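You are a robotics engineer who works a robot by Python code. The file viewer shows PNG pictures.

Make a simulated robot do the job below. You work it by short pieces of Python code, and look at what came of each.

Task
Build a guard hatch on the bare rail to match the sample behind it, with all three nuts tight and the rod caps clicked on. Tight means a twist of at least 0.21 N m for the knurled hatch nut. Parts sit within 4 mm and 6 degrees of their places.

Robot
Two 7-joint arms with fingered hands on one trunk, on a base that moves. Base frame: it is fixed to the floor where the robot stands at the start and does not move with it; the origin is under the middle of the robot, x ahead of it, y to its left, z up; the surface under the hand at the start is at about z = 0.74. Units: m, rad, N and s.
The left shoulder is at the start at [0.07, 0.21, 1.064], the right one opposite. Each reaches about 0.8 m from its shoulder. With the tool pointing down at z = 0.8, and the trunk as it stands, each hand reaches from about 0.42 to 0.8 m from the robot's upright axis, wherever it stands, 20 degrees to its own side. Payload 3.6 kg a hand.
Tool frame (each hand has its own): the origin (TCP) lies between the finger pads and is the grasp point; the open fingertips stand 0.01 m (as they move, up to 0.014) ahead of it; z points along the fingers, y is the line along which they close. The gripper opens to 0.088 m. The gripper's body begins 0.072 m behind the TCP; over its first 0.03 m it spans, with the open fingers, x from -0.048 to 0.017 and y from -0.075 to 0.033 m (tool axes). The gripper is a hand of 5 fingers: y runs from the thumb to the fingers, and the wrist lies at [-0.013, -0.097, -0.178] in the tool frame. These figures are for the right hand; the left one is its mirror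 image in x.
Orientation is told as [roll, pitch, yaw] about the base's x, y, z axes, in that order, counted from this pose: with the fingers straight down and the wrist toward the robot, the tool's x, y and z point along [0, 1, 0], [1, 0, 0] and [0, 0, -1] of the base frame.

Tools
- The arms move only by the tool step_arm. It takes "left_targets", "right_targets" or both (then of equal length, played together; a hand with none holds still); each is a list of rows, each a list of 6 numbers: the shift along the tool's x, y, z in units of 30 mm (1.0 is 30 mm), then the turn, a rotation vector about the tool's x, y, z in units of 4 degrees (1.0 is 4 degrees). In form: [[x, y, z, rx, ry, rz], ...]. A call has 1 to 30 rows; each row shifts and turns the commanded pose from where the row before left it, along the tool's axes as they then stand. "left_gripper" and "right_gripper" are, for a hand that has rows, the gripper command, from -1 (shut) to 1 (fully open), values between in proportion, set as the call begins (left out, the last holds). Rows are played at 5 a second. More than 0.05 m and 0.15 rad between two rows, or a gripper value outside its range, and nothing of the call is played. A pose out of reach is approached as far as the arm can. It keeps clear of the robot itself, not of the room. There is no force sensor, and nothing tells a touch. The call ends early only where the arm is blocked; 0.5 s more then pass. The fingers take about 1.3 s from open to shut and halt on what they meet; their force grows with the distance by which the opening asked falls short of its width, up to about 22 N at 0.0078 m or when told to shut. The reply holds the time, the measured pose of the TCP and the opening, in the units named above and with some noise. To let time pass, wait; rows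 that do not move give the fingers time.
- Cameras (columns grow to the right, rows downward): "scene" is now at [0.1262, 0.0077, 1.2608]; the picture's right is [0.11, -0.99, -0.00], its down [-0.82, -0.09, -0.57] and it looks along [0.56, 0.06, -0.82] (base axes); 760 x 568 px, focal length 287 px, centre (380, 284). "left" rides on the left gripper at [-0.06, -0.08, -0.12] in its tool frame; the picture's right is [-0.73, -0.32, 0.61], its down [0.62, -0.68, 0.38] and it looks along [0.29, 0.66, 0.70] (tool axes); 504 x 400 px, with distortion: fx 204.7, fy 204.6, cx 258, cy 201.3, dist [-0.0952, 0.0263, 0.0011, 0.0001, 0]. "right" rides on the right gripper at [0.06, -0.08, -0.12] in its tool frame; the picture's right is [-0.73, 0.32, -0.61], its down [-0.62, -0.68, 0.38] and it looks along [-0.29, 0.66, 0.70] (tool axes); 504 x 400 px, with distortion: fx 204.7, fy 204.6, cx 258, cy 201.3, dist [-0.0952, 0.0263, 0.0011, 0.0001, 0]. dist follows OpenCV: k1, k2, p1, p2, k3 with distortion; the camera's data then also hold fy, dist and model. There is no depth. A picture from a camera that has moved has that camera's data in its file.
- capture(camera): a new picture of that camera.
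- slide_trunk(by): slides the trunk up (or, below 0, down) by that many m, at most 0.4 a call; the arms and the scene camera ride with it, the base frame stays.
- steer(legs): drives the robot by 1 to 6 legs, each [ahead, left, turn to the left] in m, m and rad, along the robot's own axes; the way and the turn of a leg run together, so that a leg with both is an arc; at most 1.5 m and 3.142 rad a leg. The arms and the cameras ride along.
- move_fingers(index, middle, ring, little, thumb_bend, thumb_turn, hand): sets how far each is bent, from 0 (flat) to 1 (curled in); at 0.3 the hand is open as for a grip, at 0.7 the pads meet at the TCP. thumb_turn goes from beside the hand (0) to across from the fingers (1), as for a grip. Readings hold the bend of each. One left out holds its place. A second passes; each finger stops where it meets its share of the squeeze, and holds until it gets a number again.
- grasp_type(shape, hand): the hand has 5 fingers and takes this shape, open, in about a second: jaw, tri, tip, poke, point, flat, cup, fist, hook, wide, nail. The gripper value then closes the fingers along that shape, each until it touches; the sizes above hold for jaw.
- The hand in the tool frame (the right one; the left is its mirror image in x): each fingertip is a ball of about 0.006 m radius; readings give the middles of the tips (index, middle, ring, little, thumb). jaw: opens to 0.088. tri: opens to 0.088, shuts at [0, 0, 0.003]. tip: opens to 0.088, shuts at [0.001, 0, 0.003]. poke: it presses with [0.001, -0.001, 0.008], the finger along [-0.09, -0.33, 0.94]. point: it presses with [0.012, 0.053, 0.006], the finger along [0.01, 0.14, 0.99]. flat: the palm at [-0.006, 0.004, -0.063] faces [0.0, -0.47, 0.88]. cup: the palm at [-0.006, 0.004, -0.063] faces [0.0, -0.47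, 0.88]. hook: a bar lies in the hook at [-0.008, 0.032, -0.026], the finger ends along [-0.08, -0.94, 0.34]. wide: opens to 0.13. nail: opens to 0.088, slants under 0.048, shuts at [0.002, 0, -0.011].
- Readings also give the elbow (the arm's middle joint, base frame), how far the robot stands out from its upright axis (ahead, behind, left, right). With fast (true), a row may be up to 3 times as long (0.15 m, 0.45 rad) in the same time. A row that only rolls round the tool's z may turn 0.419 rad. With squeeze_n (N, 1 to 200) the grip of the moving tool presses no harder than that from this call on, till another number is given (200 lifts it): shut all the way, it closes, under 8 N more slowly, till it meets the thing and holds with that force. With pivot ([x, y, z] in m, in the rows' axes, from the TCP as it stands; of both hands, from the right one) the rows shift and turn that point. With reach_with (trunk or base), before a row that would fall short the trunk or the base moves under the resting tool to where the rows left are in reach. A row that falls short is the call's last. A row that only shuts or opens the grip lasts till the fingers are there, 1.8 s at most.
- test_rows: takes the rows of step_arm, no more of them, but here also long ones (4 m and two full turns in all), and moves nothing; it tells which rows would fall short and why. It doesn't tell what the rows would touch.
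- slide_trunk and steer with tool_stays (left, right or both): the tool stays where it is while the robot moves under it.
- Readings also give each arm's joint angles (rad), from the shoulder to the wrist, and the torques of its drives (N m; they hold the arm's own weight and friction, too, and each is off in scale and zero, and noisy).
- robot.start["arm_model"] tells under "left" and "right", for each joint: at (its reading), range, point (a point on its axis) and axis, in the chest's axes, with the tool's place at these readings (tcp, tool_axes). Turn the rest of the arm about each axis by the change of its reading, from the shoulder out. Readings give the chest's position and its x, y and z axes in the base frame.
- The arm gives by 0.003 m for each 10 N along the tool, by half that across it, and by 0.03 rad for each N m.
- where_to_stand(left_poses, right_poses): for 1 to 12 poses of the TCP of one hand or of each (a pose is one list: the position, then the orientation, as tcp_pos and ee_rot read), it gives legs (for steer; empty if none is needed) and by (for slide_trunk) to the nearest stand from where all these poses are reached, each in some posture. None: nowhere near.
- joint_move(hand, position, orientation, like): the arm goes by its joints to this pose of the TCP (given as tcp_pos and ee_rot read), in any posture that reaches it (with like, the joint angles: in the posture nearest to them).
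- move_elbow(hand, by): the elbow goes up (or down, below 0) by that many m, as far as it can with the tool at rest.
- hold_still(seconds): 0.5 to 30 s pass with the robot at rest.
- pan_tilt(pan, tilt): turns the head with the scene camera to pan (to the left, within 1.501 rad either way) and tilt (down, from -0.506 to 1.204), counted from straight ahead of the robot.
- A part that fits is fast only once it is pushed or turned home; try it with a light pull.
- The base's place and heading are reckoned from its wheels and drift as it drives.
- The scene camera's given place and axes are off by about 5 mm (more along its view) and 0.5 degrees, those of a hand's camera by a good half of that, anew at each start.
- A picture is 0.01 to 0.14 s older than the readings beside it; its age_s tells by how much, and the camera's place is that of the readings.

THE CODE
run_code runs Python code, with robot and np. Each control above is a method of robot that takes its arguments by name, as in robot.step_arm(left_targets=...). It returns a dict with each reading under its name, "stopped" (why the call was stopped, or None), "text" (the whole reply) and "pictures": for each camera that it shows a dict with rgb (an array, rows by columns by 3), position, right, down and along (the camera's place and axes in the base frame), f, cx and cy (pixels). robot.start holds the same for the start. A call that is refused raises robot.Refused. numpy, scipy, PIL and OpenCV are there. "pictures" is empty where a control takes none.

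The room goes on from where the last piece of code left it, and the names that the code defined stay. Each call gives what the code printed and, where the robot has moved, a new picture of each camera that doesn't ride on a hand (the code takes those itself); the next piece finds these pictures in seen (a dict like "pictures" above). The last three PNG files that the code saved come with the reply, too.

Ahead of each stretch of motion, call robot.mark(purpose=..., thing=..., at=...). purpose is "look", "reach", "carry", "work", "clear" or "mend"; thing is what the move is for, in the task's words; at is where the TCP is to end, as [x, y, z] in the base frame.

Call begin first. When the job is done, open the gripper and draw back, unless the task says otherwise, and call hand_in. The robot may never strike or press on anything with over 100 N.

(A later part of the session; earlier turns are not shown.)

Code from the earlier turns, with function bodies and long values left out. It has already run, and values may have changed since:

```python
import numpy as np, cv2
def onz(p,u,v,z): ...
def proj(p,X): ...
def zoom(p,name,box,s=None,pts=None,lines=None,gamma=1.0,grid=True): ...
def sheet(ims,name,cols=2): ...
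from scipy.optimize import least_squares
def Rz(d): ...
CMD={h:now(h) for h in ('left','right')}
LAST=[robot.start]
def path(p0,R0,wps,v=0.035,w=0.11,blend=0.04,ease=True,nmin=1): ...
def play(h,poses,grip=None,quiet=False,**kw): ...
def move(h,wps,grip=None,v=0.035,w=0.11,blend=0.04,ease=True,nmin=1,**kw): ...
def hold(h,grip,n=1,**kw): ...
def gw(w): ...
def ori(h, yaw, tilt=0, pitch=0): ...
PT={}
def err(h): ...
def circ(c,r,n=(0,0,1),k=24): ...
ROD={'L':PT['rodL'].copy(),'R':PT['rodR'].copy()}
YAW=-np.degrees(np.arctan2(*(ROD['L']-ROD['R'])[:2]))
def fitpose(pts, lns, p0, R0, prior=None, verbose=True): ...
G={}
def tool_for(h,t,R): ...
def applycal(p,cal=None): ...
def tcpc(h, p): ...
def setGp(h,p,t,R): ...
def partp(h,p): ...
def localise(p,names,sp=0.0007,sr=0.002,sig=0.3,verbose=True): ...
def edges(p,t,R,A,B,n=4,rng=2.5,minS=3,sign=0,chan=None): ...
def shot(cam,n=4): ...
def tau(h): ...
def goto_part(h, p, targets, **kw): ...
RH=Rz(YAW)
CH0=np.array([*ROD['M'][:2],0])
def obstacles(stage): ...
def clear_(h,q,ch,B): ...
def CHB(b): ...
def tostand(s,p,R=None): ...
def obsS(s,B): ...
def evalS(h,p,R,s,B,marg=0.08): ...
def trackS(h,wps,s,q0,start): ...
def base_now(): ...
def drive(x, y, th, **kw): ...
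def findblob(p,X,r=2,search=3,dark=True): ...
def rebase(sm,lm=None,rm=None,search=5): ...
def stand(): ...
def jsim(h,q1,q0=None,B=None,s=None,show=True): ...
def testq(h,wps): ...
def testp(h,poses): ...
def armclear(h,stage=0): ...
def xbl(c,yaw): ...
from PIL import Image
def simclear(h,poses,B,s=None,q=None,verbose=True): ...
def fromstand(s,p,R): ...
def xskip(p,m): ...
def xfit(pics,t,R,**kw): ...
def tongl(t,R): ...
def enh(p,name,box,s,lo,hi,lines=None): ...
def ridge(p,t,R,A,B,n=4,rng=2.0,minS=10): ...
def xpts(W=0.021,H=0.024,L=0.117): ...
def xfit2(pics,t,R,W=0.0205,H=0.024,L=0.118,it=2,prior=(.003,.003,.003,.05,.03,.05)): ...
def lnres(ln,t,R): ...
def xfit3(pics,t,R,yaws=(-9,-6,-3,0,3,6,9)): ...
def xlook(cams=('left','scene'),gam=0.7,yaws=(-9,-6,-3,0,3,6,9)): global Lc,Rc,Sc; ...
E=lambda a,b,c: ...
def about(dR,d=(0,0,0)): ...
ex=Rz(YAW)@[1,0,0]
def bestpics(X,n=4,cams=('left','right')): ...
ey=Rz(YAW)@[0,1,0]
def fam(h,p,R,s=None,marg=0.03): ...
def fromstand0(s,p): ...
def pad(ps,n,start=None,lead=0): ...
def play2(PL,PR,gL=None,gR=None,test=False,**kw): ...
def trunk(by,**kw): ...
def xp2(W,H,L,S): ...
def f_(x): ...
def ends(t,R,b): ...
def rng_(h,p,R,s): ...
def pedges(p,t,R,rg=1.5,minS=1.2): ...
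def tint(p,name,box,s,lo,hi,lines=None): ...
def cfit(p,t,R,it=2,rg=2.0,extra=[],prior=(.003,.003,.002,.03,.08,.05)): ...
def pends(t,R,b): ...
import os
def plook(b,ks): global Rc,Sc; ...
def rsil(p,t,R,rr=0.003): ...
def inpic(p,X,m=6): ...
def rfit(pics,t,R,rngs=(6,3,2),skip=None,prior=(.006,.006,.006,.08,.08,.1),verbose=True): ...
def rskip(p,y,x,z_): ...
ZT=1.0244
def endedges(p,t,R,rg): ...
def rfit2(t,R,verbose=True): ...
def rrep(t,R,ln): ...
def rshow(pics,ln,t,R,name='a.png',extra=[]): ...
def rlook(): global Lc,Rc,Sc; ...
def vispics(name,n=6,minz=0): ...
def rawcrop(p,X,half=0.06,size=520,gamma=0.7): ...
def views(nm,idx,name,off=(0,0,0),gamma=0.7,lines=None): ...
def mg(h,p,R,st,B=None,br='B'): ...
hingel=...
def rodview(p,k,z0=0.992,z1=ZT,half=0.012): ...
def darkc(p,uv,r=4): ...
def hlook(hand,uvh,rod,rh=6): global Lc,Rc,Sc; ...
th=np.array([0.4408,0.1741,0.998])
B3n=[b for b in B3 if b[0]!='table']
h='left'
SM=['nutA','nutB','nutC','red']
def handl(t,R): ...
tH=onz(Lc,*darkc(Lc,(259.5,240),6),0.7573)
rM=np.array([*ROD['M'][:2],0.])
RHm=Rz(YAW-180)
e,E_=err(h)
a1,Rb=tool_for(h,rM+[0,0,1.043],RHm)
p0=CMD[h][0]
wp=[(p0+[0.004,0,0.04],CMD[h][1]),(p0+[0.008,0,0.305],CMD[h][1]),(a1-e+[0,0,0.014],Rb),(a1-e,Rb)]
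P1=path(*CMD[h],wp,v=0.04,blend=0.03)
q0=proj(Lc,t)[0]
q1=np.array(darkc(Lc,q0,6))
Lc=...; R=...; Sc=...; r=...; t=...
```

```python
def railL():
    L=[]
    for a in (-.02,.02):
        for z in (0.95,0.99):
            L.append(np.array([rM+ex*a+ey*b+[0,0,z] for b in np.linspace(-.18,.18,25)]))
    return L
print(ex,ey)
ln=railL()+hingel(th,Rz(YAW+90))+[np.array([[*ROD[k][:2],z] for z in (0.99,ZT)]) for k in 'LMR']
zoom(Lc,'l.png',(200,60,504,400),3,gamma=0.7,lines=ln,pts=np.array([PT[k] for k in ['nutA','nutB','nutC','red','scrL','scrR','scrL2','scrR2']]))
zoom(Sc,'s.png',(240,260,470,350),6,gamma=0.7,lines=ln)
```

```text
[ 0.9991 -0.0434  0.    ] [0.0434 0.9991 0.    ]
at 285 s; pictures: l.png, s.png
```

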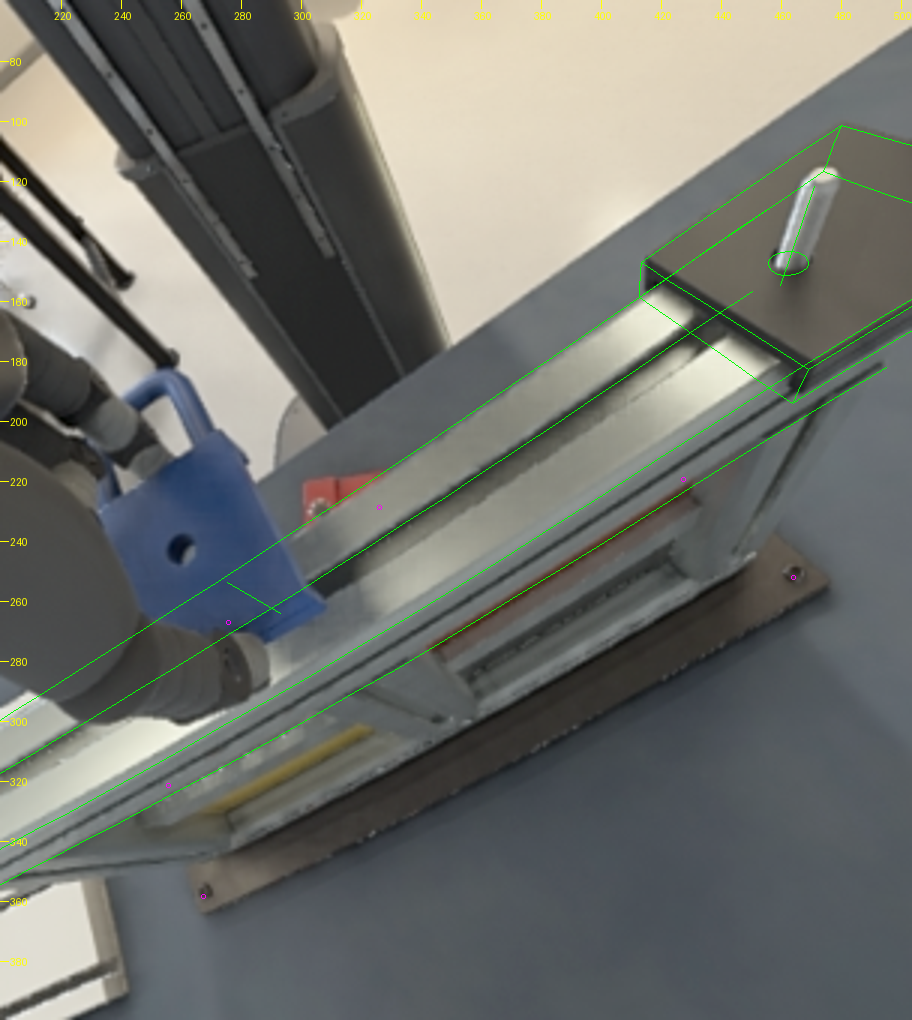

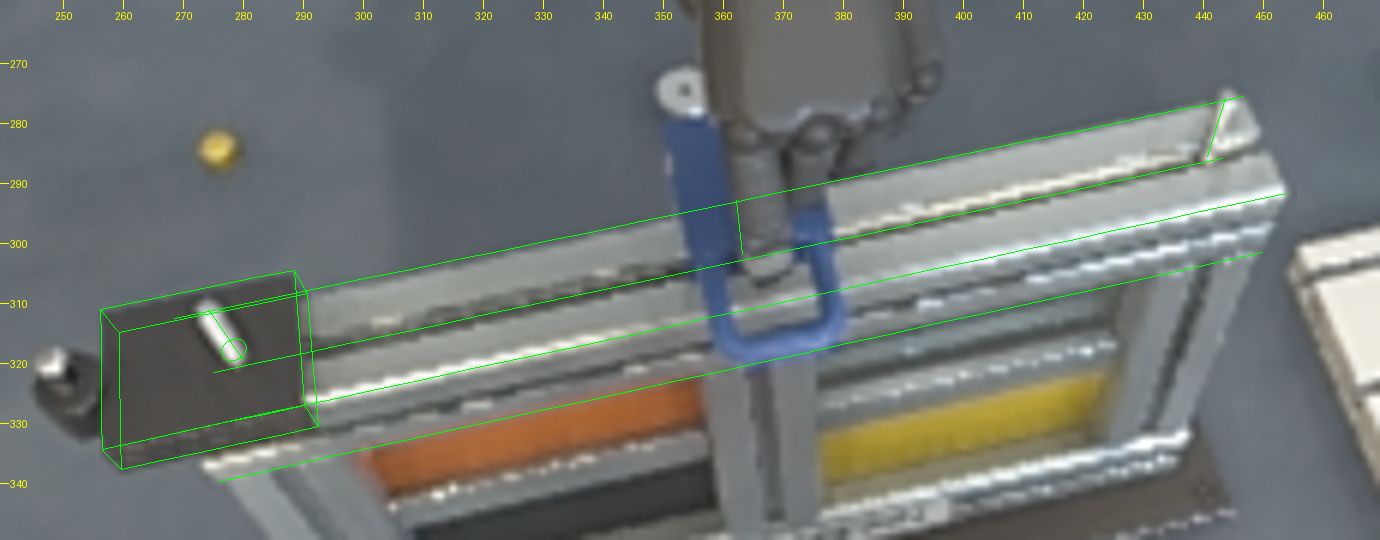

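```python
enh(Lc,'l.png',(215,170,325,290),8,20,170)
enh(Sc,'s.png',(340,270,395,328),16,30,200)
```

```text
at 285 s; pictures: l.png, s.png
```

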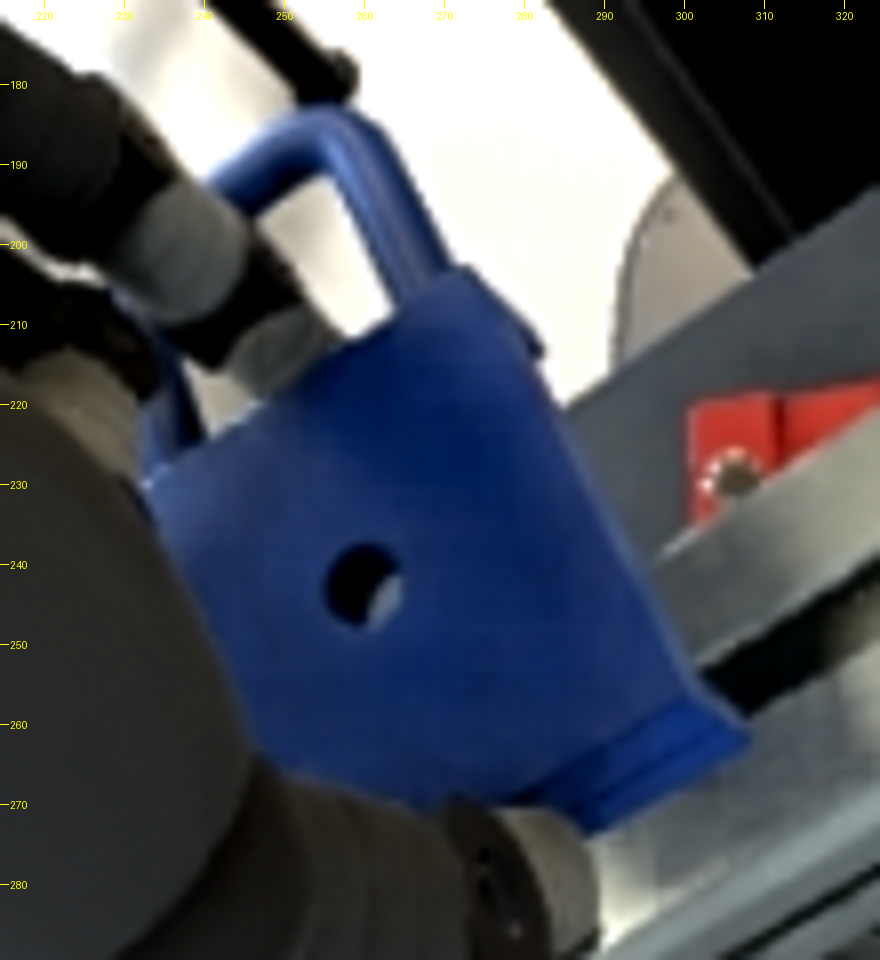

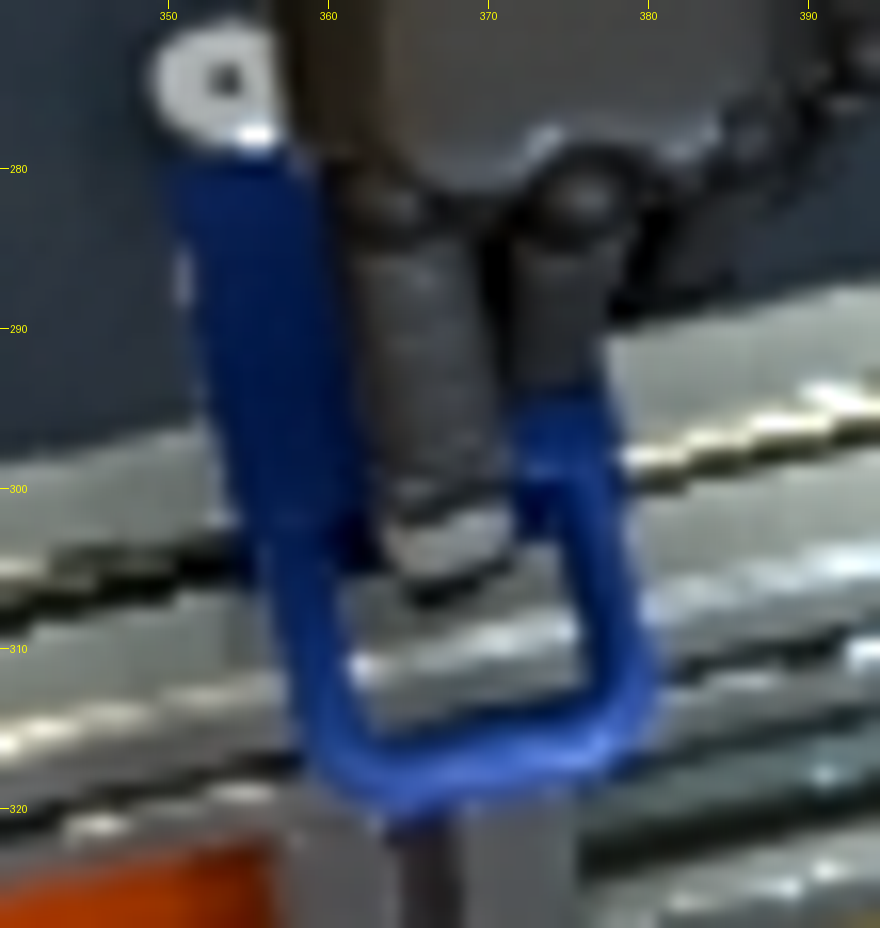

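```python
def loc2(p,pts=(),lns=(),sp=0.0015,sr=0.004,sig=0.4,verbose=True):
    # pts: (X,(u,v)); lns: (A,B,(u,v)) in world; refines the camera pose of picture p
    def f(d):
        p['d']=d; applycal(p); r=[]
        for X,uv in pts: r+=list((proj(p,X)[0]-uv)/sig)
        for A,B,uv in lns:
            a,b=proj(p,[A,B]); n=np.array([a[1]-b[1],b[0]-a[0]]); n/=np.linalg.norm(n); r.append(n@(np.array(uv)-proj(p,(A+B)/2)[0])/sig)
        return np.r_[r,d[:3]/sp,d[3:]/sr]
    s=least_squares(f,np.zeros(6),x_scale=0.001,loss='soft_l1',f_scale=1.5); f(s.x)
    if verbose: print('loc2',p['cam'],np.round(s.x[:3]*1000,1),np.round(np.degrees(s.x[3:]),2),'res',np.round(s.fun[:-6]*sig,1))
    return p
def wedges(p,A,B,n=4,rng=2.5,minS=3,sign=0):
    return [(a,b,uv) for _,a,b,uv in edges(p,np.zeros(3),np.eye(3),A,B,n,rng,minS,sign)]
W=lambda a,b,z: rM+ex*a+ey*b+[0,0,z]
enh(Lc,'l.png',(400,95,504,200),9,20,200)
enh(Lc,'l2.png',(150,250,330,380),5,20,220,lines=railL())
```

```text
at 285 s; pictures: l.png, l2.png
```

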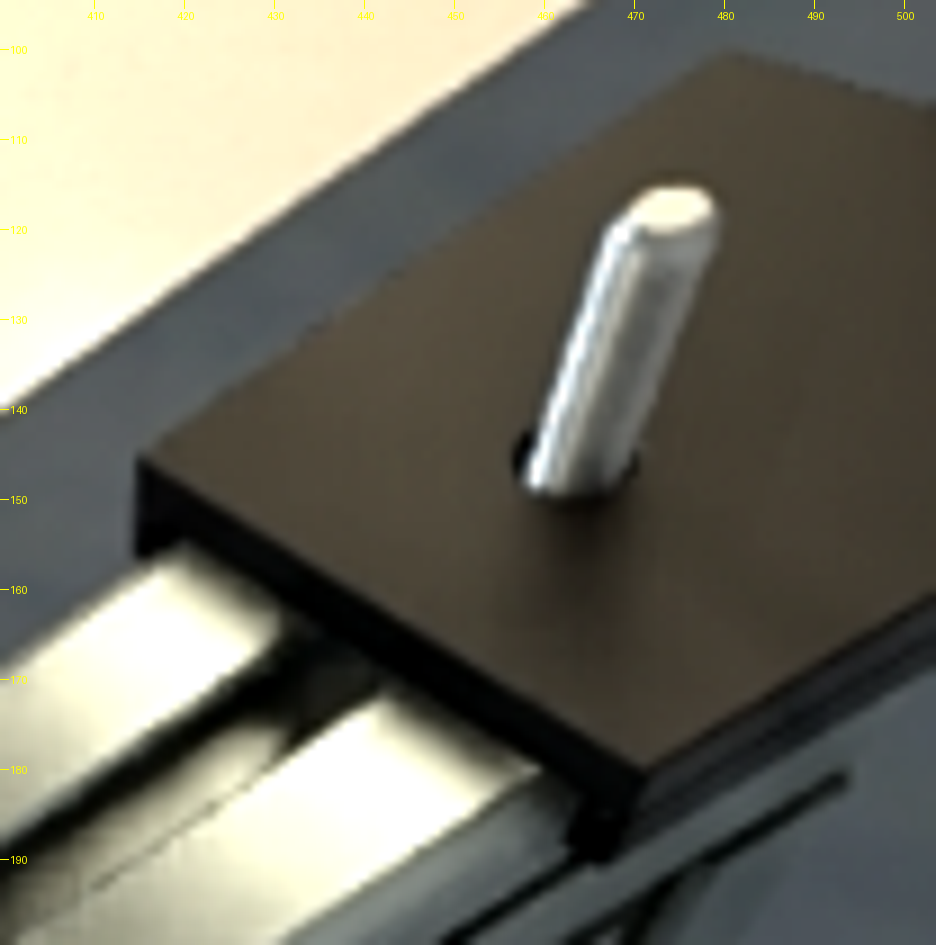

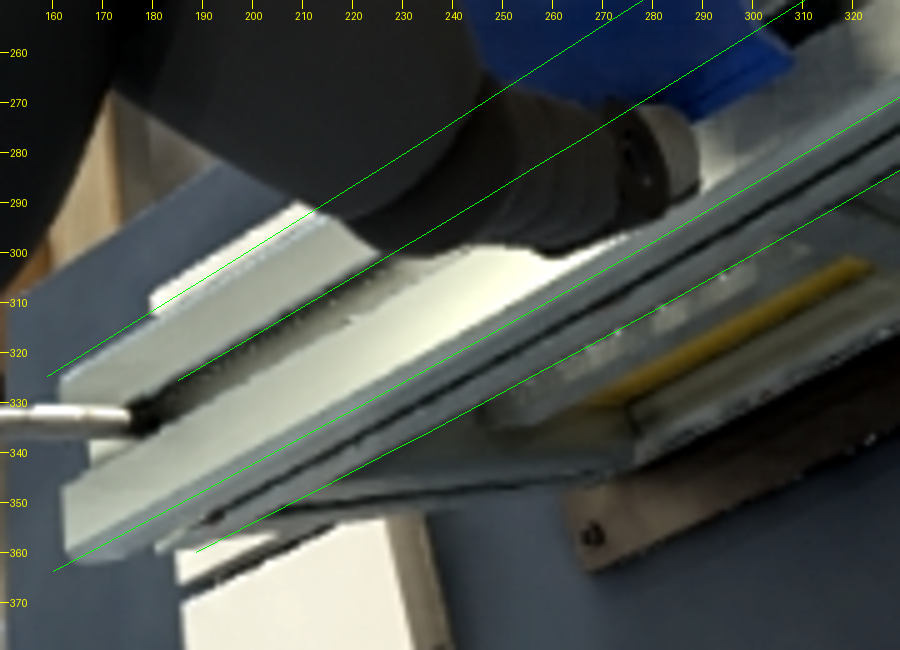

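```python
enh(Lc,'l2.png',(125,310,195,355),13,20,255,lines=[np.array([[*ROD['R'][:2],z] for z in (0.99,ZT)])])
print(proj(Lc,[[*ROD['R'][:2],ZT],[*ROD['L'][:2],ZT],[0.4408,0.1741,ZT]]))
for n in ('scrL2','scrR2'): print(n,proj(Lc,PT[n]),darkc(Lc,proj(Lc,PT[n])[0]+[0,-1],3))
```

```text
[[142.9468 336.5228]
 [471.0238 121.5525]
 [471.418  120.8491]]
scrL2 [[464.1172 251.8451]] (np.float64(463.94211556549794), np.float64(251.09927109821146))
scrR2 [[267.2815 358.295 ]] (np.float64(268.2688886957749), np.float64(356.80693558022483))
at 285 s; pictures: l2.png
```

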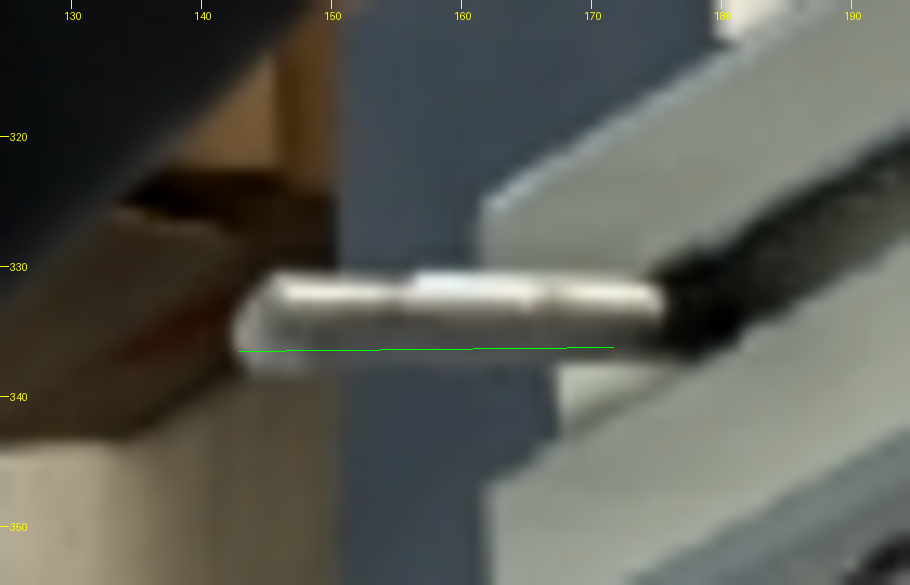

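```python
rL=np.array([0.4408,0.1741,0]); rR=np.array([*ROD['R'][:2],0.])
pts=[(rL+[0,0,ZT],(474.4,117.5)),(rL+[0,0,0.998],(463.7,145.6)),(rR+[0,0,ZT],(144.0,334.6)),(PT['scrL2'],(463.9,251.1)),(PT['scrR2'],(268.3,356.8))]
lns=[(rR+[0,0,0.99],rR+[0,0,1.0],(170,333.8))]
Lc=loc2(Lc,pts,lns,sp=0.002,sr=0.005)
t,R=partp(h,Lc)
def fitH(Lc,Sc,t,R,hp,sp=(),sl=()):
    return fitpose([(Lc,m,uv) for m,uv in hp]+[(Sc,m,uv) for m,uv in sp],[(Sc,A,B,uv) for A,B,uv in sl],t,R,prior=[.004]*3+[.02]*3)
hp=[((0,0,0),(259.75,242.6)),((.024,-.022,0),(272.3,202.8)),((.024,.022,0),(232.4,230.4)),((-.024,-.022,0),(301,255.5)),((-.024,-.022,-.016),(308.3,262.4))]
sl=[((-.024,-.022,0),(.024,-.022,0),(350.25,280.1)),((-.024,-.022,0),(.024,-.022,0),(354.0,302.0)),((-.024,.022,0),(.024,.022,0),(377.5,294.5)),((-.024,.022,0),(.024,.022,0),(378.4,299.5)),((.024,-.022,0),(.024,.022,0),(361.1,301.7)),((.024,-.022,0),(.024,.022,0),(373.3,299.5))]
t1,R1=fitH(Lc,Sc,t,R,hp)
t2,R2=fitH(Lc,Sc,t,R,hp,(),sl)
print('off',np.round((t1-rM)*1000,1),np.round((t2-rM)*1000,1), 'rM mid',(rL+rR)/2,rM)
```

```text
loc2 left [ 0.3 -2.5  0.1] [ 0.1  -0.16  0.11] res [-0.4  0.8  0.5 -0.5 -0.  -0.3  0.5 -0.5 -0.8  0.   0.4]
part [0.4317 0.0119 1.0443] [ -0.1   -0.02 177.53]
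pose [0.4288 0.0103 1.0398] rpy [  0.32   0.08 175.67] sd [0.7 0.3 1.2] [0.93 0.89 0.55] 
 res [ 0.7 -0.3  1.5 -0.3 -2.2  1.4 -0.9  0.4  0.2 -0.6 -0.3 -0.2 -0.5 -0.1 -0.  -0.7]
pose [0.4297 0.0107 1.0416] rpy [  0.21   0.33 175.59] sd [0.3 0.2 0.6] [0.88 0.87 0.44] 
 res [ 0.3 -0.3  1.5 -0.7 -2.7  1.2 -0.8  0.5  0.5 -0.3 -0.4 -0.2  0.3  0.6 -0.3 -0.2 -0.2 -0.1 -0.3 -0.1 -0.1 -0.7]
off [  -5.3   -3.8 1039.8] [  -4.4   -3.5 1041.6] rM mid [0.434  0.0144 0.    ] [0.4341 0.0142 0.    ]
at 285 s; pictures: none, as the robot has not moved
```

```python
setGp(h,Lc,np.array([0.4305,0.0112,1.0428]),Rz(177.2)); print(G[h][0])
goto_part(h,Lc,[(rM+[0,0,1.037],RHm)],v=0.008)
Lc=shot('left',8); Sc=localise(shot('scene',8),['nutB','nutC','red'])
def pick(p,X,name,r=14,s=18,lo=20,hi=230):
    q=proj(p,X)[0]; enh(p,name,(q[0]-r,q[1]-r,q[0]+r,q[1]+r),s,lo,hi); return Image.open(name).copy()
sheet([pick(Lc,rL+[0,0,1.012],'a.png',24,10),pick(Lc,rR+[0,0,1.012],'a.png',24,10),pick(Lc,partp(h,Lc)[0],'a.png',24,10,10,150),pick(Sc,rM+[-.01,0,1.037],'a.png',24,10,20,200)],'t.png')
for n in ('scrL2','scrR2'): print(n,proj(Lc,PT[n]),darkc(Lc,proj(Lc,PT[n])[0]+[0,-1],3))
os.remove('a.png')
```

```text
[-0.0013 -0.0019 -0.0041]
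left t=285.9 stop: None p [0.4315 0.0145 1.0325] err mm [-8.2  3.1  0.4] rot err deg [ 0.01  0.3  -0.3 ] w 0.042 bend [0.51, 1.0, 1.0, 1.0, 0.5, 1.0]
    q [1.752, 0.752, -2.047, 1.873, 2.279, -1.314, -1.663] tau [11.53, -0.11, 5.39, -1.28, 0.45, -0.12, 0.07] elbow [0.534, 0.2576, 1.3134] chest z 1.284
loc scene 3 [-0.1 -0.1  0. ] [-0.03  0.02 -0.05] res [0.1 0.  0. ]
part [0.4334 0.0152 1.0367] [  0.1   -0.27 177.2 ]
scrL2 [[462.3726 249.9223]] (np.float64(461.51207115654114), np.float64(250.07623887627508))
scrR2 [[264.2101 357.1018]] (np.float64(264.7978485684421), np.float64(355.94322184755515))
at 286 s; pictures: scene, t.png
```

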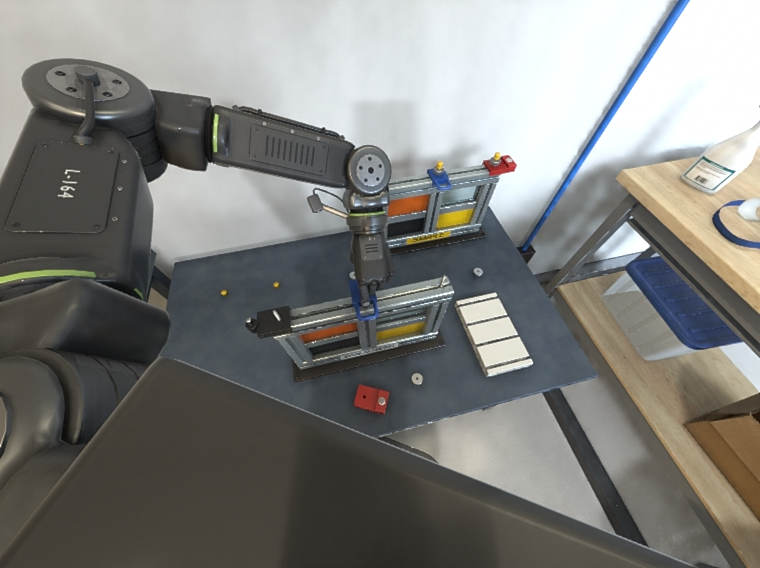

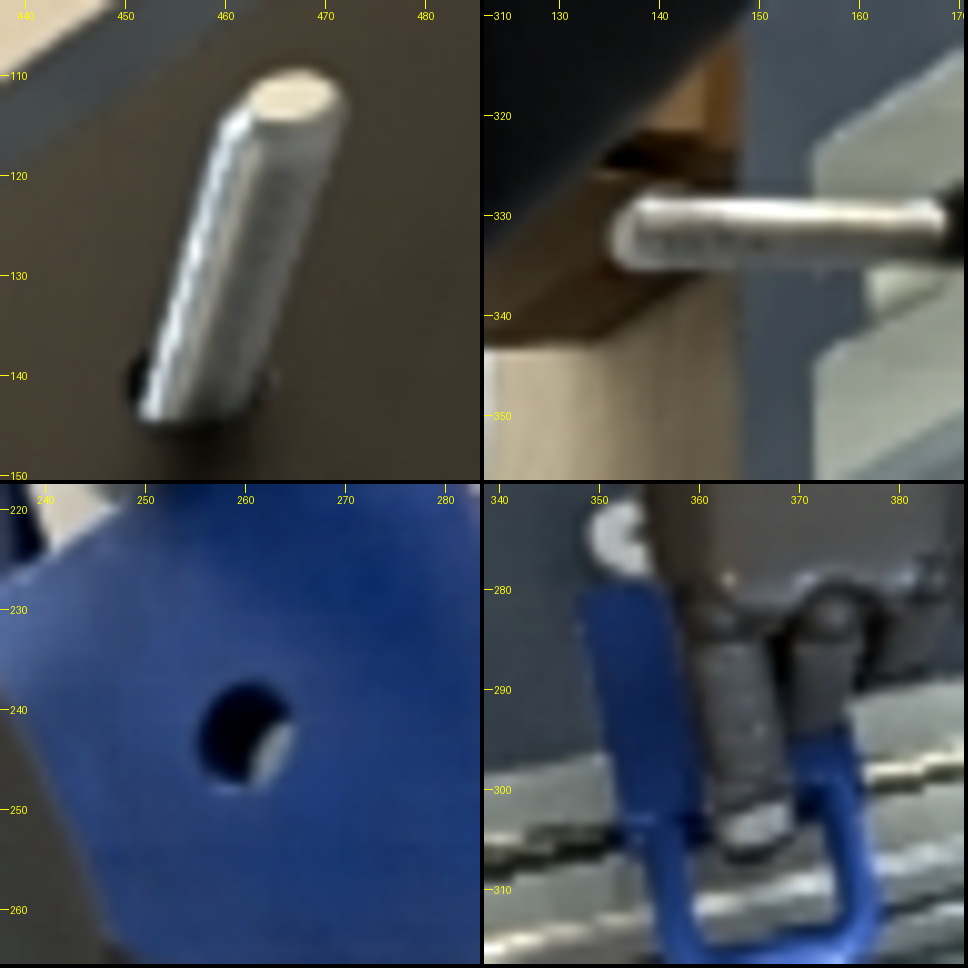

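```python
pts=[(rL+[0,0,ZT],(466.5,112.0)),(rL+[0,0,0.998],(457.3,140.7)),(rR+[0,0,ZT],(136.6,332.0)),(PT['scrL2'],(461.5,250.1)),(PT['scrR2'],(264.8,355.9))]
lns=[(rR+[0,0,0.995],rR+[0,0,1.0],(160,331.8))]
Lc=loc2(Lc,pts,lns,sp=0.002,sr=0.005)
t,R=partp(h,Lc); print(np.round((t-rM)*1000,1), proj(Lc,t))
q=proj(Sc,t)[0]; enh(Sc,'s.png',(q[0]-25,q[1]-20,q[0]+30,q[1]+35),16,30,200,lines=handl(t,R))
```

```text
loc2 left [ 0.3 -0.7  0.5] [ 0.03 -0.13  0.06] res [-0.3  0.6  0.4 -0.3 -0.  -0.2  0.4 -0.8 -0.6  0.2  0.2]
part [0.4341 0.0145 1.037 ] [  0.06  -0.15 177.26]
[  -0.     0.3 1037. ] [[260.1052 242.1834]]
at 286 s; pictures: s.png
```

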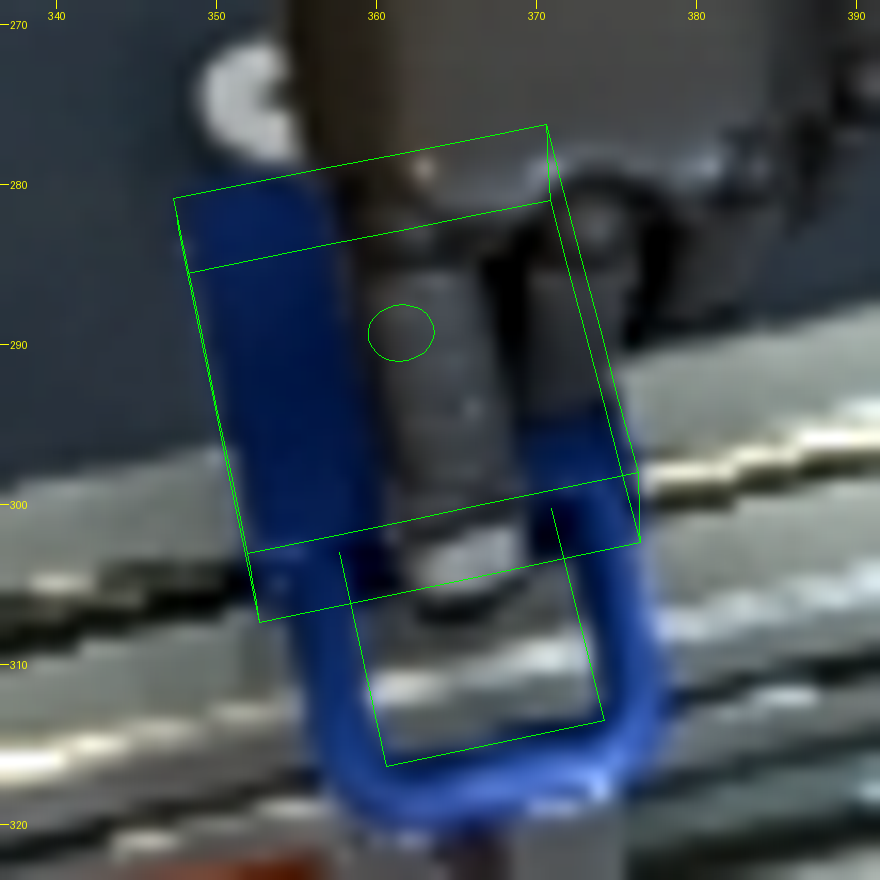

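```python
tau0=tau(h)
goto_part(h,Lc,[(rM+[0,0,1.021],RHm)],v=0.005)
print(tau(h)-tau0)
Lc=shot('left',8); Sc=localise(shot('scene',8),['nutB','nutC','red'])
t,R=partp(h,Lc)
enh(Lc,'l.png',(215,170,325,290),8,10,200,lines=handl(t,R))
```

```text
left t=287.3 stop: None p [0.4321 0.0148 1.0162] err mm [-7.7  3.7  0.2] rot err deg [0.06 0.33 0.07] w 0.042 bend [0.51, 1.0, 1.0, 1.0, 0.5, 1.0]
    q [1.751, 0.738, -2.084, 1.862, 2.283, -1.279, -1.681] tau [11.63, -0.89, 5.6, -1.2, 0.44, -0.14, 0.09] elbow [0.5343, 0.2552, 1.3067] chest z 1.2792
[ 0.1  -0.78  0.21  0.08 -0.01 -0.02  0.02]
loc scene 3 [-0.  -0.1 -0. ] [-0.02  0.01 -0.02] res [0. 0. 0.]
part [0.434  0.0155 1.0204] [ -0.01  -0.16 177.81]
at 287 s; pictures: scene, l.png
```

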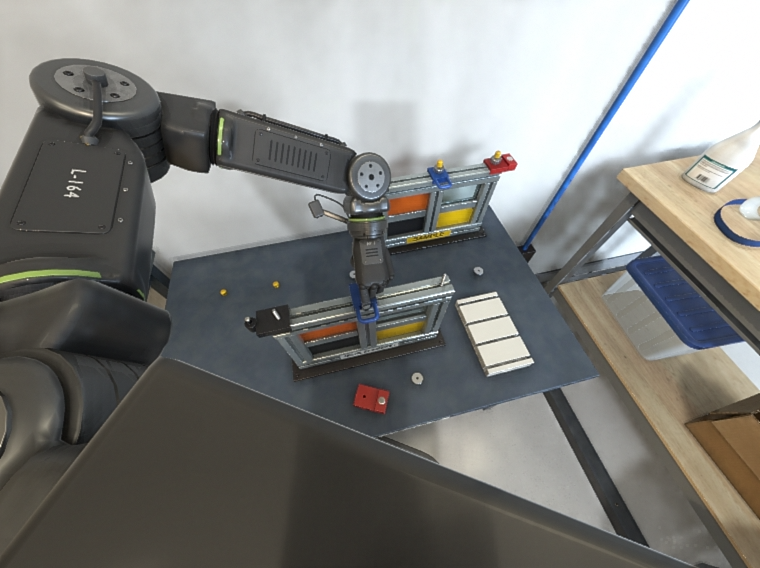

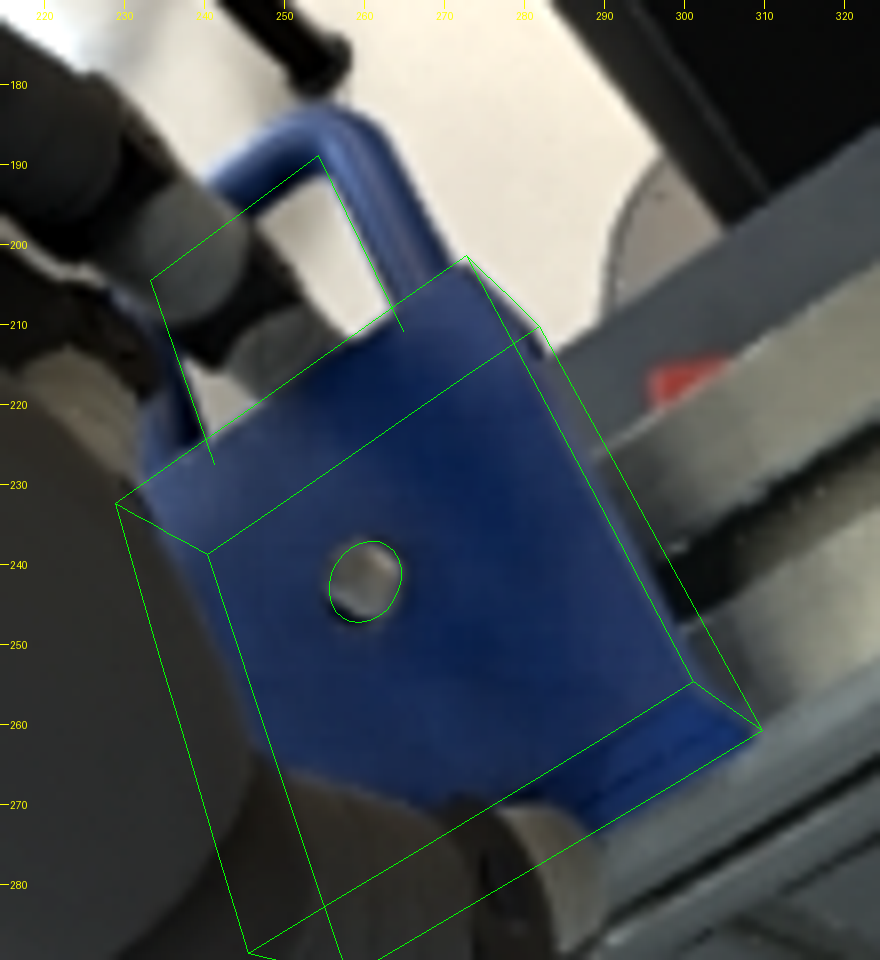

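```python
p0,R0_=CMD[h]
r=move(h,[(p0+[0,-0.0003,-0.0235],Rz(-0.3)@R0_)],v=0.006)
print(tau(h)-tau0)
Lc=shot('left',8); Sc=localise(shot('scene',8),['nutB','nutC','red'])
t,R=partp(h,Lc)
enh(Lc,'l.png',(215,170,325,290),8,10,200,lines=handl(t,R))
q=proj(Sc,t)[0]; enh(Sc,'s.png',(q[0]-25,q[1]-20,q[0]+30,q[1]+35),14,30,200,lines=handl(rM+[0,0,0.998],RHm))
```

```text
left t=288.9 stop: None p [0.4336 0.0148 0.9925] err mm [-6.2  4.  -0.1] rot err deg [0.02 0.34 0.33] w 0.042 bend [0.51, 1.0, 1.0, 1.0, 0.5, 1.0]
    q [1.695, 0.723, -2.091, 1.831, 2.248, -1.251, -1.7] tau [11.99, -0.57, 5.45, -1.23, 0.46, -0.17, 0.03] elbow [0.536, 0.2486, 1.2951] chest z 1.2792
[ 0.46 -0.46  0.06  0.05  0.01 -0.05 -0.04]
loc scene 3 [-0.  -0.1 -0. ] [-0.02  0.01 -0.02] res [0.1 0.1 0.1]
part [0.4355 0.0155 0.9967] [  0.03  -0.17 177.77]
at 289 s; pictures: scene, l.png, s.png
```

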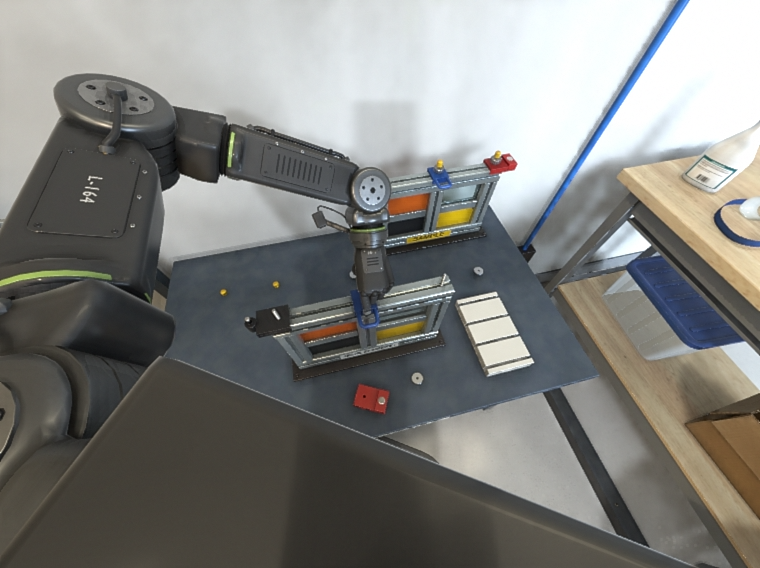

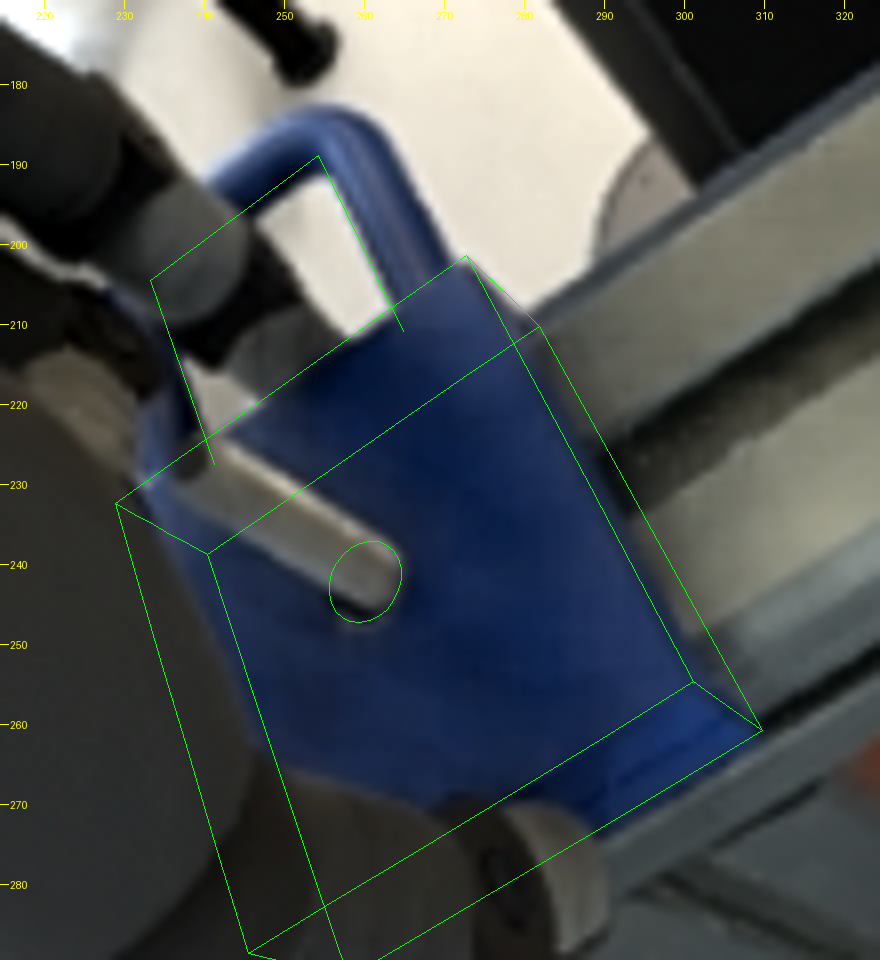

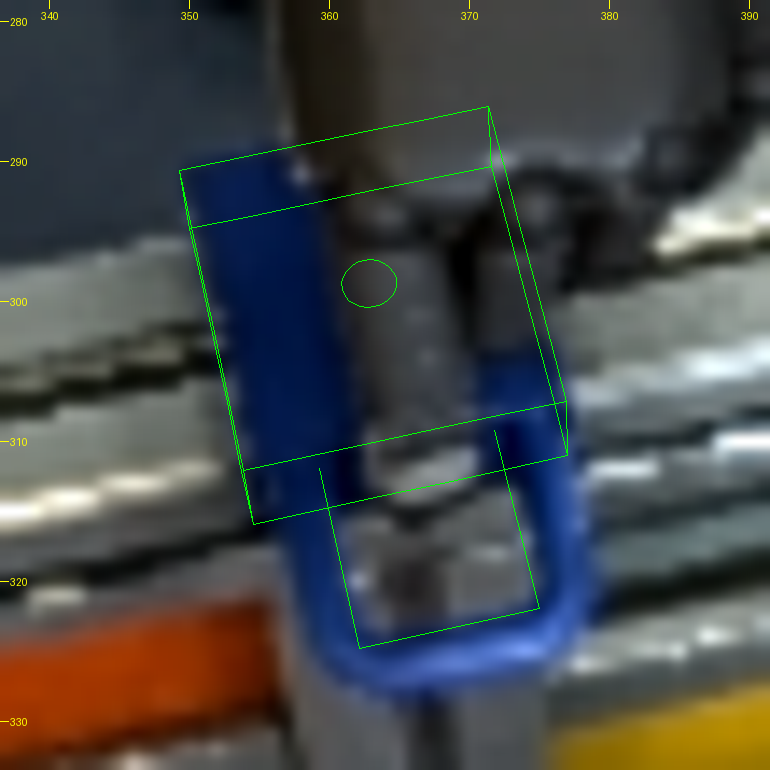

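```python
p0,R0_=CMD[h]
r=play(h,[(p0+[-0.0005,0,-0.0018],R0_)],quiet=True); print(tau(h)-tau0)
p0,R0_=CMD[h]
robot.mark(purpose='clear',thing='blue handle',at=[float(p0[0]),float(p0[1]),1.07])
P1=[(p0,R0_)]*2+path(p0,R0_,[(p0+[0,0,0.02],R0_),(p0+[0.0,0,0.075],Rz(10)@R0_)],v=0.025)
print(testp(h,P1))
r=play(h,P1,gw(0.056))
Lc=shot('left',8); Sc=localise(shot('scene',8),['nutB','nutC','red'])
ln=handl(rM+[0,0,0.998],RHm)
q=proj(Lc,rM+[0,0,0.998])[0]; enh(Lc,'l.png',(q[0]-55,q[1]-55,q[0]+55,q[1]+45),8,10,200,lines=ln)
s=stand()
for k,c in (('L',rL),('M',rM),('R',rR)):
    print(k,[(y,mg('left',c+[0,0,1.012],ori('left',y),s)) for y in range(60,-241,-20)])
```

```text
[-0.25 -0.67 -0.12  0.28 -0.14  0.11 -0.03]
every row is in reach
left t=292.5 stop: None p [0.4313 0.0151 1.0666] err mm [-8.   4.3  0.8] rot err deg [0.02 0.15 0.18] w 0.0573 bend [0.44, 0.93, 0.95, 0.96, 0.44, 1.0]
    q [1.848, 0.819, -2.051, 1.929, 2.349, -1.271, -1.517] tau [11.01, -0.4, 5.33, -1.02, 0.41, -0.14, 0.05] elbow [0.5308, 0.2831, 1.3317] chest z 1.2823
loc scene 3 [ 0.  -0.   0.1] [-0.02 -0.01 -0.07] res [0.1 0.  0.2]
L [(60, '--'), (40, '--'), (20, '--'), (0, '--'), (-20, '--'), (-40, '--'), (-60, '--'), (-80, '--'), (-100, '0.08'), (-120, '0.18'), (-140, '0.20'), (-160, '0.14'), (-180, '0.07'), (-200, '0.03'), (-220, '--'), (-240, '--')]
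M [(60, '0.09'), (40, '0.10'), (20, '0.08'), (0, '0.05'), (-20, '--'), (-40, '--'), (-60, '--'), (-80, '0.05'), (-100, '0.16'), (-120, '0.29'), (-140, '0.41'), (-160, '0.43'), (-180, '0.31'), (-200, '0.21'), (-220, '0.13'), (-240, '0.10')]
R [(60, '0.04'), (40, '0.12'), (20, '0.14'), (0, '0.20'), (-20, '0.22'), (-40, '0.31'), (-60, '0.41'), (-80, '0.45'), (-100, '0.55'), (-120, '0.68'), (-140, '0.62'), (-160, '0.46'), (-180, '0.27'), (-200, '0.09'), (-220, '--'), (-240, '--')]
at 293 s; pictures: scene, l.png
```

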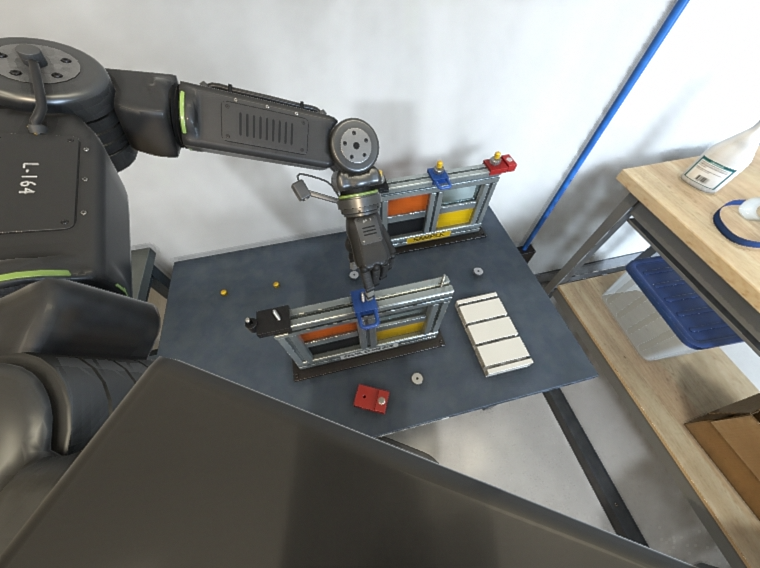

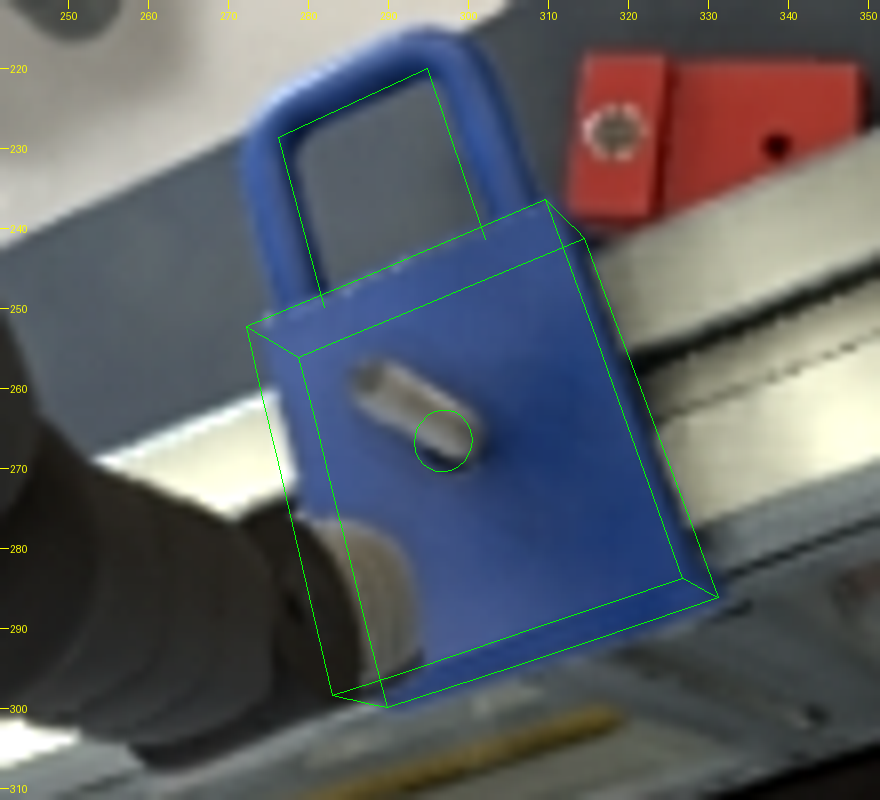

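```python
PT.pop('blue',None); LM=['nutB','scrL','scrR','nutC','red','scrL2','scrR2']
B4=obstacles(2)+[('hinge',CH0,RH,(-.025,.14,.98),(.025,.225,1.017)),('handle',CH0,RH,(-.062,-.022,.98),(.025,.022,.999))]
B4n=[b for b in B4 if b[0]!='table']
nA=np.array([0.6643,-0.0011,0.7535])
for yw in (-55,-70,-85):
    Rn=ori('left',yw)
    P1=path(*CMD[h],[(np.array([0.60,0.03,1.075]),Rz(-15)@Rn),(nA+[-0.01,0.005,0.16],Rn),(nA+[0,0,0.05],Rn),(nA,Rn)],v=0.045,w=0.14,blend=0.08)
    print(yw,len(P1),testp(h,P1)); q=simclear(h,P1,B4n)
```

```text
-55 22 every row is in reach
[(0, 0.17, 83, 'palm/rodM'), (0, 0.23, 86, 'palm/rodM'), (0, 0.28, 90, 'palm/rodM'), (0, 0.32, 96, 'palm/rodM'), (0, 0.37, 103, 'palm/rodM'), (0, 0.42, 111, 'palm/rodM'), (0, 0.47, 120, 'palm/rodM'), (0, 0.5, 129, 'palm/rodM'), (0, 0.51, 138, 'palm/rodM'), (0, 0.52, 148, 'palm/rodM'), (0, 0.53, 157, 'palm/rodM'), (0, 0.52, 162, 'palm/sample'), (0, 0.51, 150, 'palm/sample'), (0, 0.54, 130, 'palm/sample'), (0, 0.55, 104, 'palm/sample'), (0, 0.56, 79, 'palm/sample'), (0, 0.59, 65, 'palm/sample'), (0, 0.62, 56, 'palm/sample'), (0, 0.64, 50, 'palm/sample'), (0, 0.65, 46, 'palm/sample'), (0, 0.64, 46, 'palm/sample'), (0, 0.63, 46, 'palm/sample')] 
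 q [ 1.03  0.68 -1.94  1.04  0.92 -0.14  0.7 ]
-70 20 every row is in reach
[(0, 0.17, 83, 'palm/rodM'), (0, 0.22, 87, 'palm/rodM'), (0, 0.27, 92, 'palm/rodM'), (0, 0.31, 100, 'palm/rodM'), (0, 0.36, 109, 'palm/rodM'), (0, 0.41, 119, 'palm/rodM'), (0, 0.46, 129, 'palm/rodM'), (0, 0.51, 141, 'palm/rodM'), (0, 0.52, 152, 'palm/rodM'), (0, 0.53, 163, 'palm/sample'), (0, 0.53, 150, 'palm/sample'), (0, 0.53, 129, 'palm/sample'), (0, 0.53, 102, 'palm/sample'), (0, 0.53, 77, 'palm/sample'), (0, 0.53, 62, 'palm/sample'), (0, 0.56, 52, 'palm/sample'), (0, 0.62, 47, 'palm/sample'), (0, 0.74, 43, 'palm/sample'), (0, 0.89, 43, 'palm/sample'), (0, 0.88, 34, 'elbow/hinge')] 
 q [ 0.88  0.67 -1.59  0.91  1.97 -0.31 -0.79]
-85 18 every row is in reach
[(0, 0.17, 83, 'palm/rodM'), (0, 0.21, 88, 'palm/rodM'), (0, 0.26, 96, 'palm/rodM'), (0, 0.3, 106, 'palm/rodM'), (0, 0.34, 117, 'palm/rodM'), (0, 0.39, 130, 'palm/rodM'), (0, 0.43, 144, 'palm/rodM'), (0, 0.49, 158, 'palm/rodM'), (0, 0.53, 152, 'palm/sample'), (0, 0.53, 130, 'palm/sample'), (0, 0.54, 102, 'palm/sample'), (0, 0.56, 75, 'palm/sample'), (0, 0.58, 60, 'palm/sample'), (0, 0.64, 50, 'palm/sample'), (0, 0.73, 44, 'palm/sample'), (0, 0.65, 41, 'palm/sample'), (0, 0.6, 40, 'palm/sample'), (0, 0.59, 30, 'elbow/hinge')] 
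 q [ 0.88  0.59 -1.52  0.71  2.27 -0.56 -1.36]
at 293 s; pictures: scene
```

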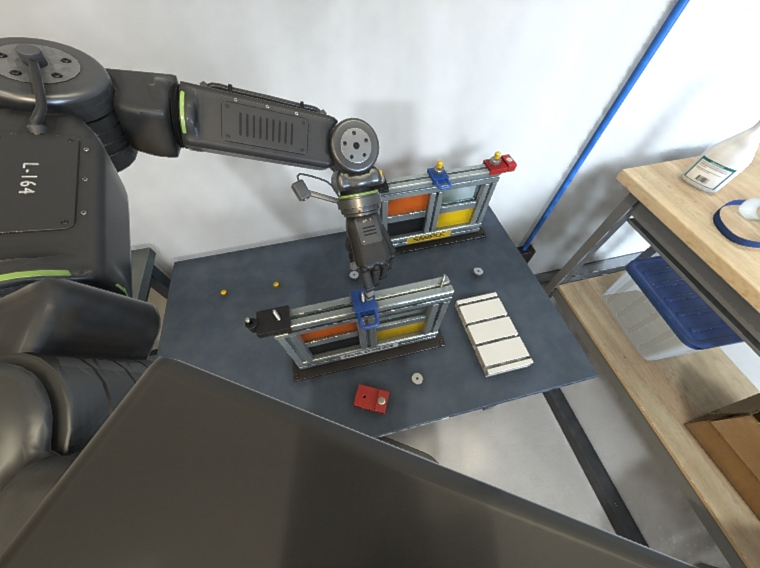

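```python
def aclear(h,B):
    s=stand(); c=clear_(h,np.array(LAST[0][h+'_joint angles']),CHB((0,0,s[3])),obsS(s,B)); print(h,'arm clearance %.0f mm'%(c[0]*1000),c[1]); return c[0]
robot.mark(purpose='reach',thing='nut',at=[0.6643,-0.0011,0.7535])
r=robot.grasp_type(shape='tri',hand='left'); LAST[0]=r
Rn=ori('left',-70); e0=np.array([-0.006,0.004,0.0])
P1=path(*CMD[h],[(np.array([0.60,0.03,1.075]),Rz(-15)@Rn),(nA+[-0.006,0.003,0.16],Rn),(nA+[0,0,0.045]-e0,Rn)],v=0.045,w=0.14,blend=0.08)
r=play(h,P1,gw(0.046)); aclear(h,B4n); print(r['left_fingertips'])
Lc=shot('left',8)
q=proj(Lc,PT['nutA'])[0]; enh(Lc,'l.png',(q[0]-60,q[1]-60,q[0]+60,q[1]+60),8,10,230,lines=[circ(PT['nutA'],0.0148)])
```

```text
left t=298.8 stop: None p [ 0.6641 -0.0019  0.799 ] err mm [-6.2  3.2  0.5] rot err deg [-0.39 -0.13 -0.17] w 0.0463 bend [0.49, 0.49, 0.95, 0.96, 0.5, 1.0]
    q [1.091, 0.784, -1.847, 1.154, 1.859, -0.248, -0.496] tau [12.73, 3.47, 4.47, -0.68, 0.07, 0.48, 0.12] elbow [0.5133, 0.2825, 1.1669] chest z 1.2828
left arm clearance 44 mm palm/sample
[[-0.0072, 0.0292, 0.0039], [0.0069, 0.0294, 0.0029], [0.0212, -0.0059, -0.0456], [0.0302, -0.0077, -0.0519], [-0.0004, -0.0284, 0.0026]]
at 299 s; pictures: scene, l.png
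```

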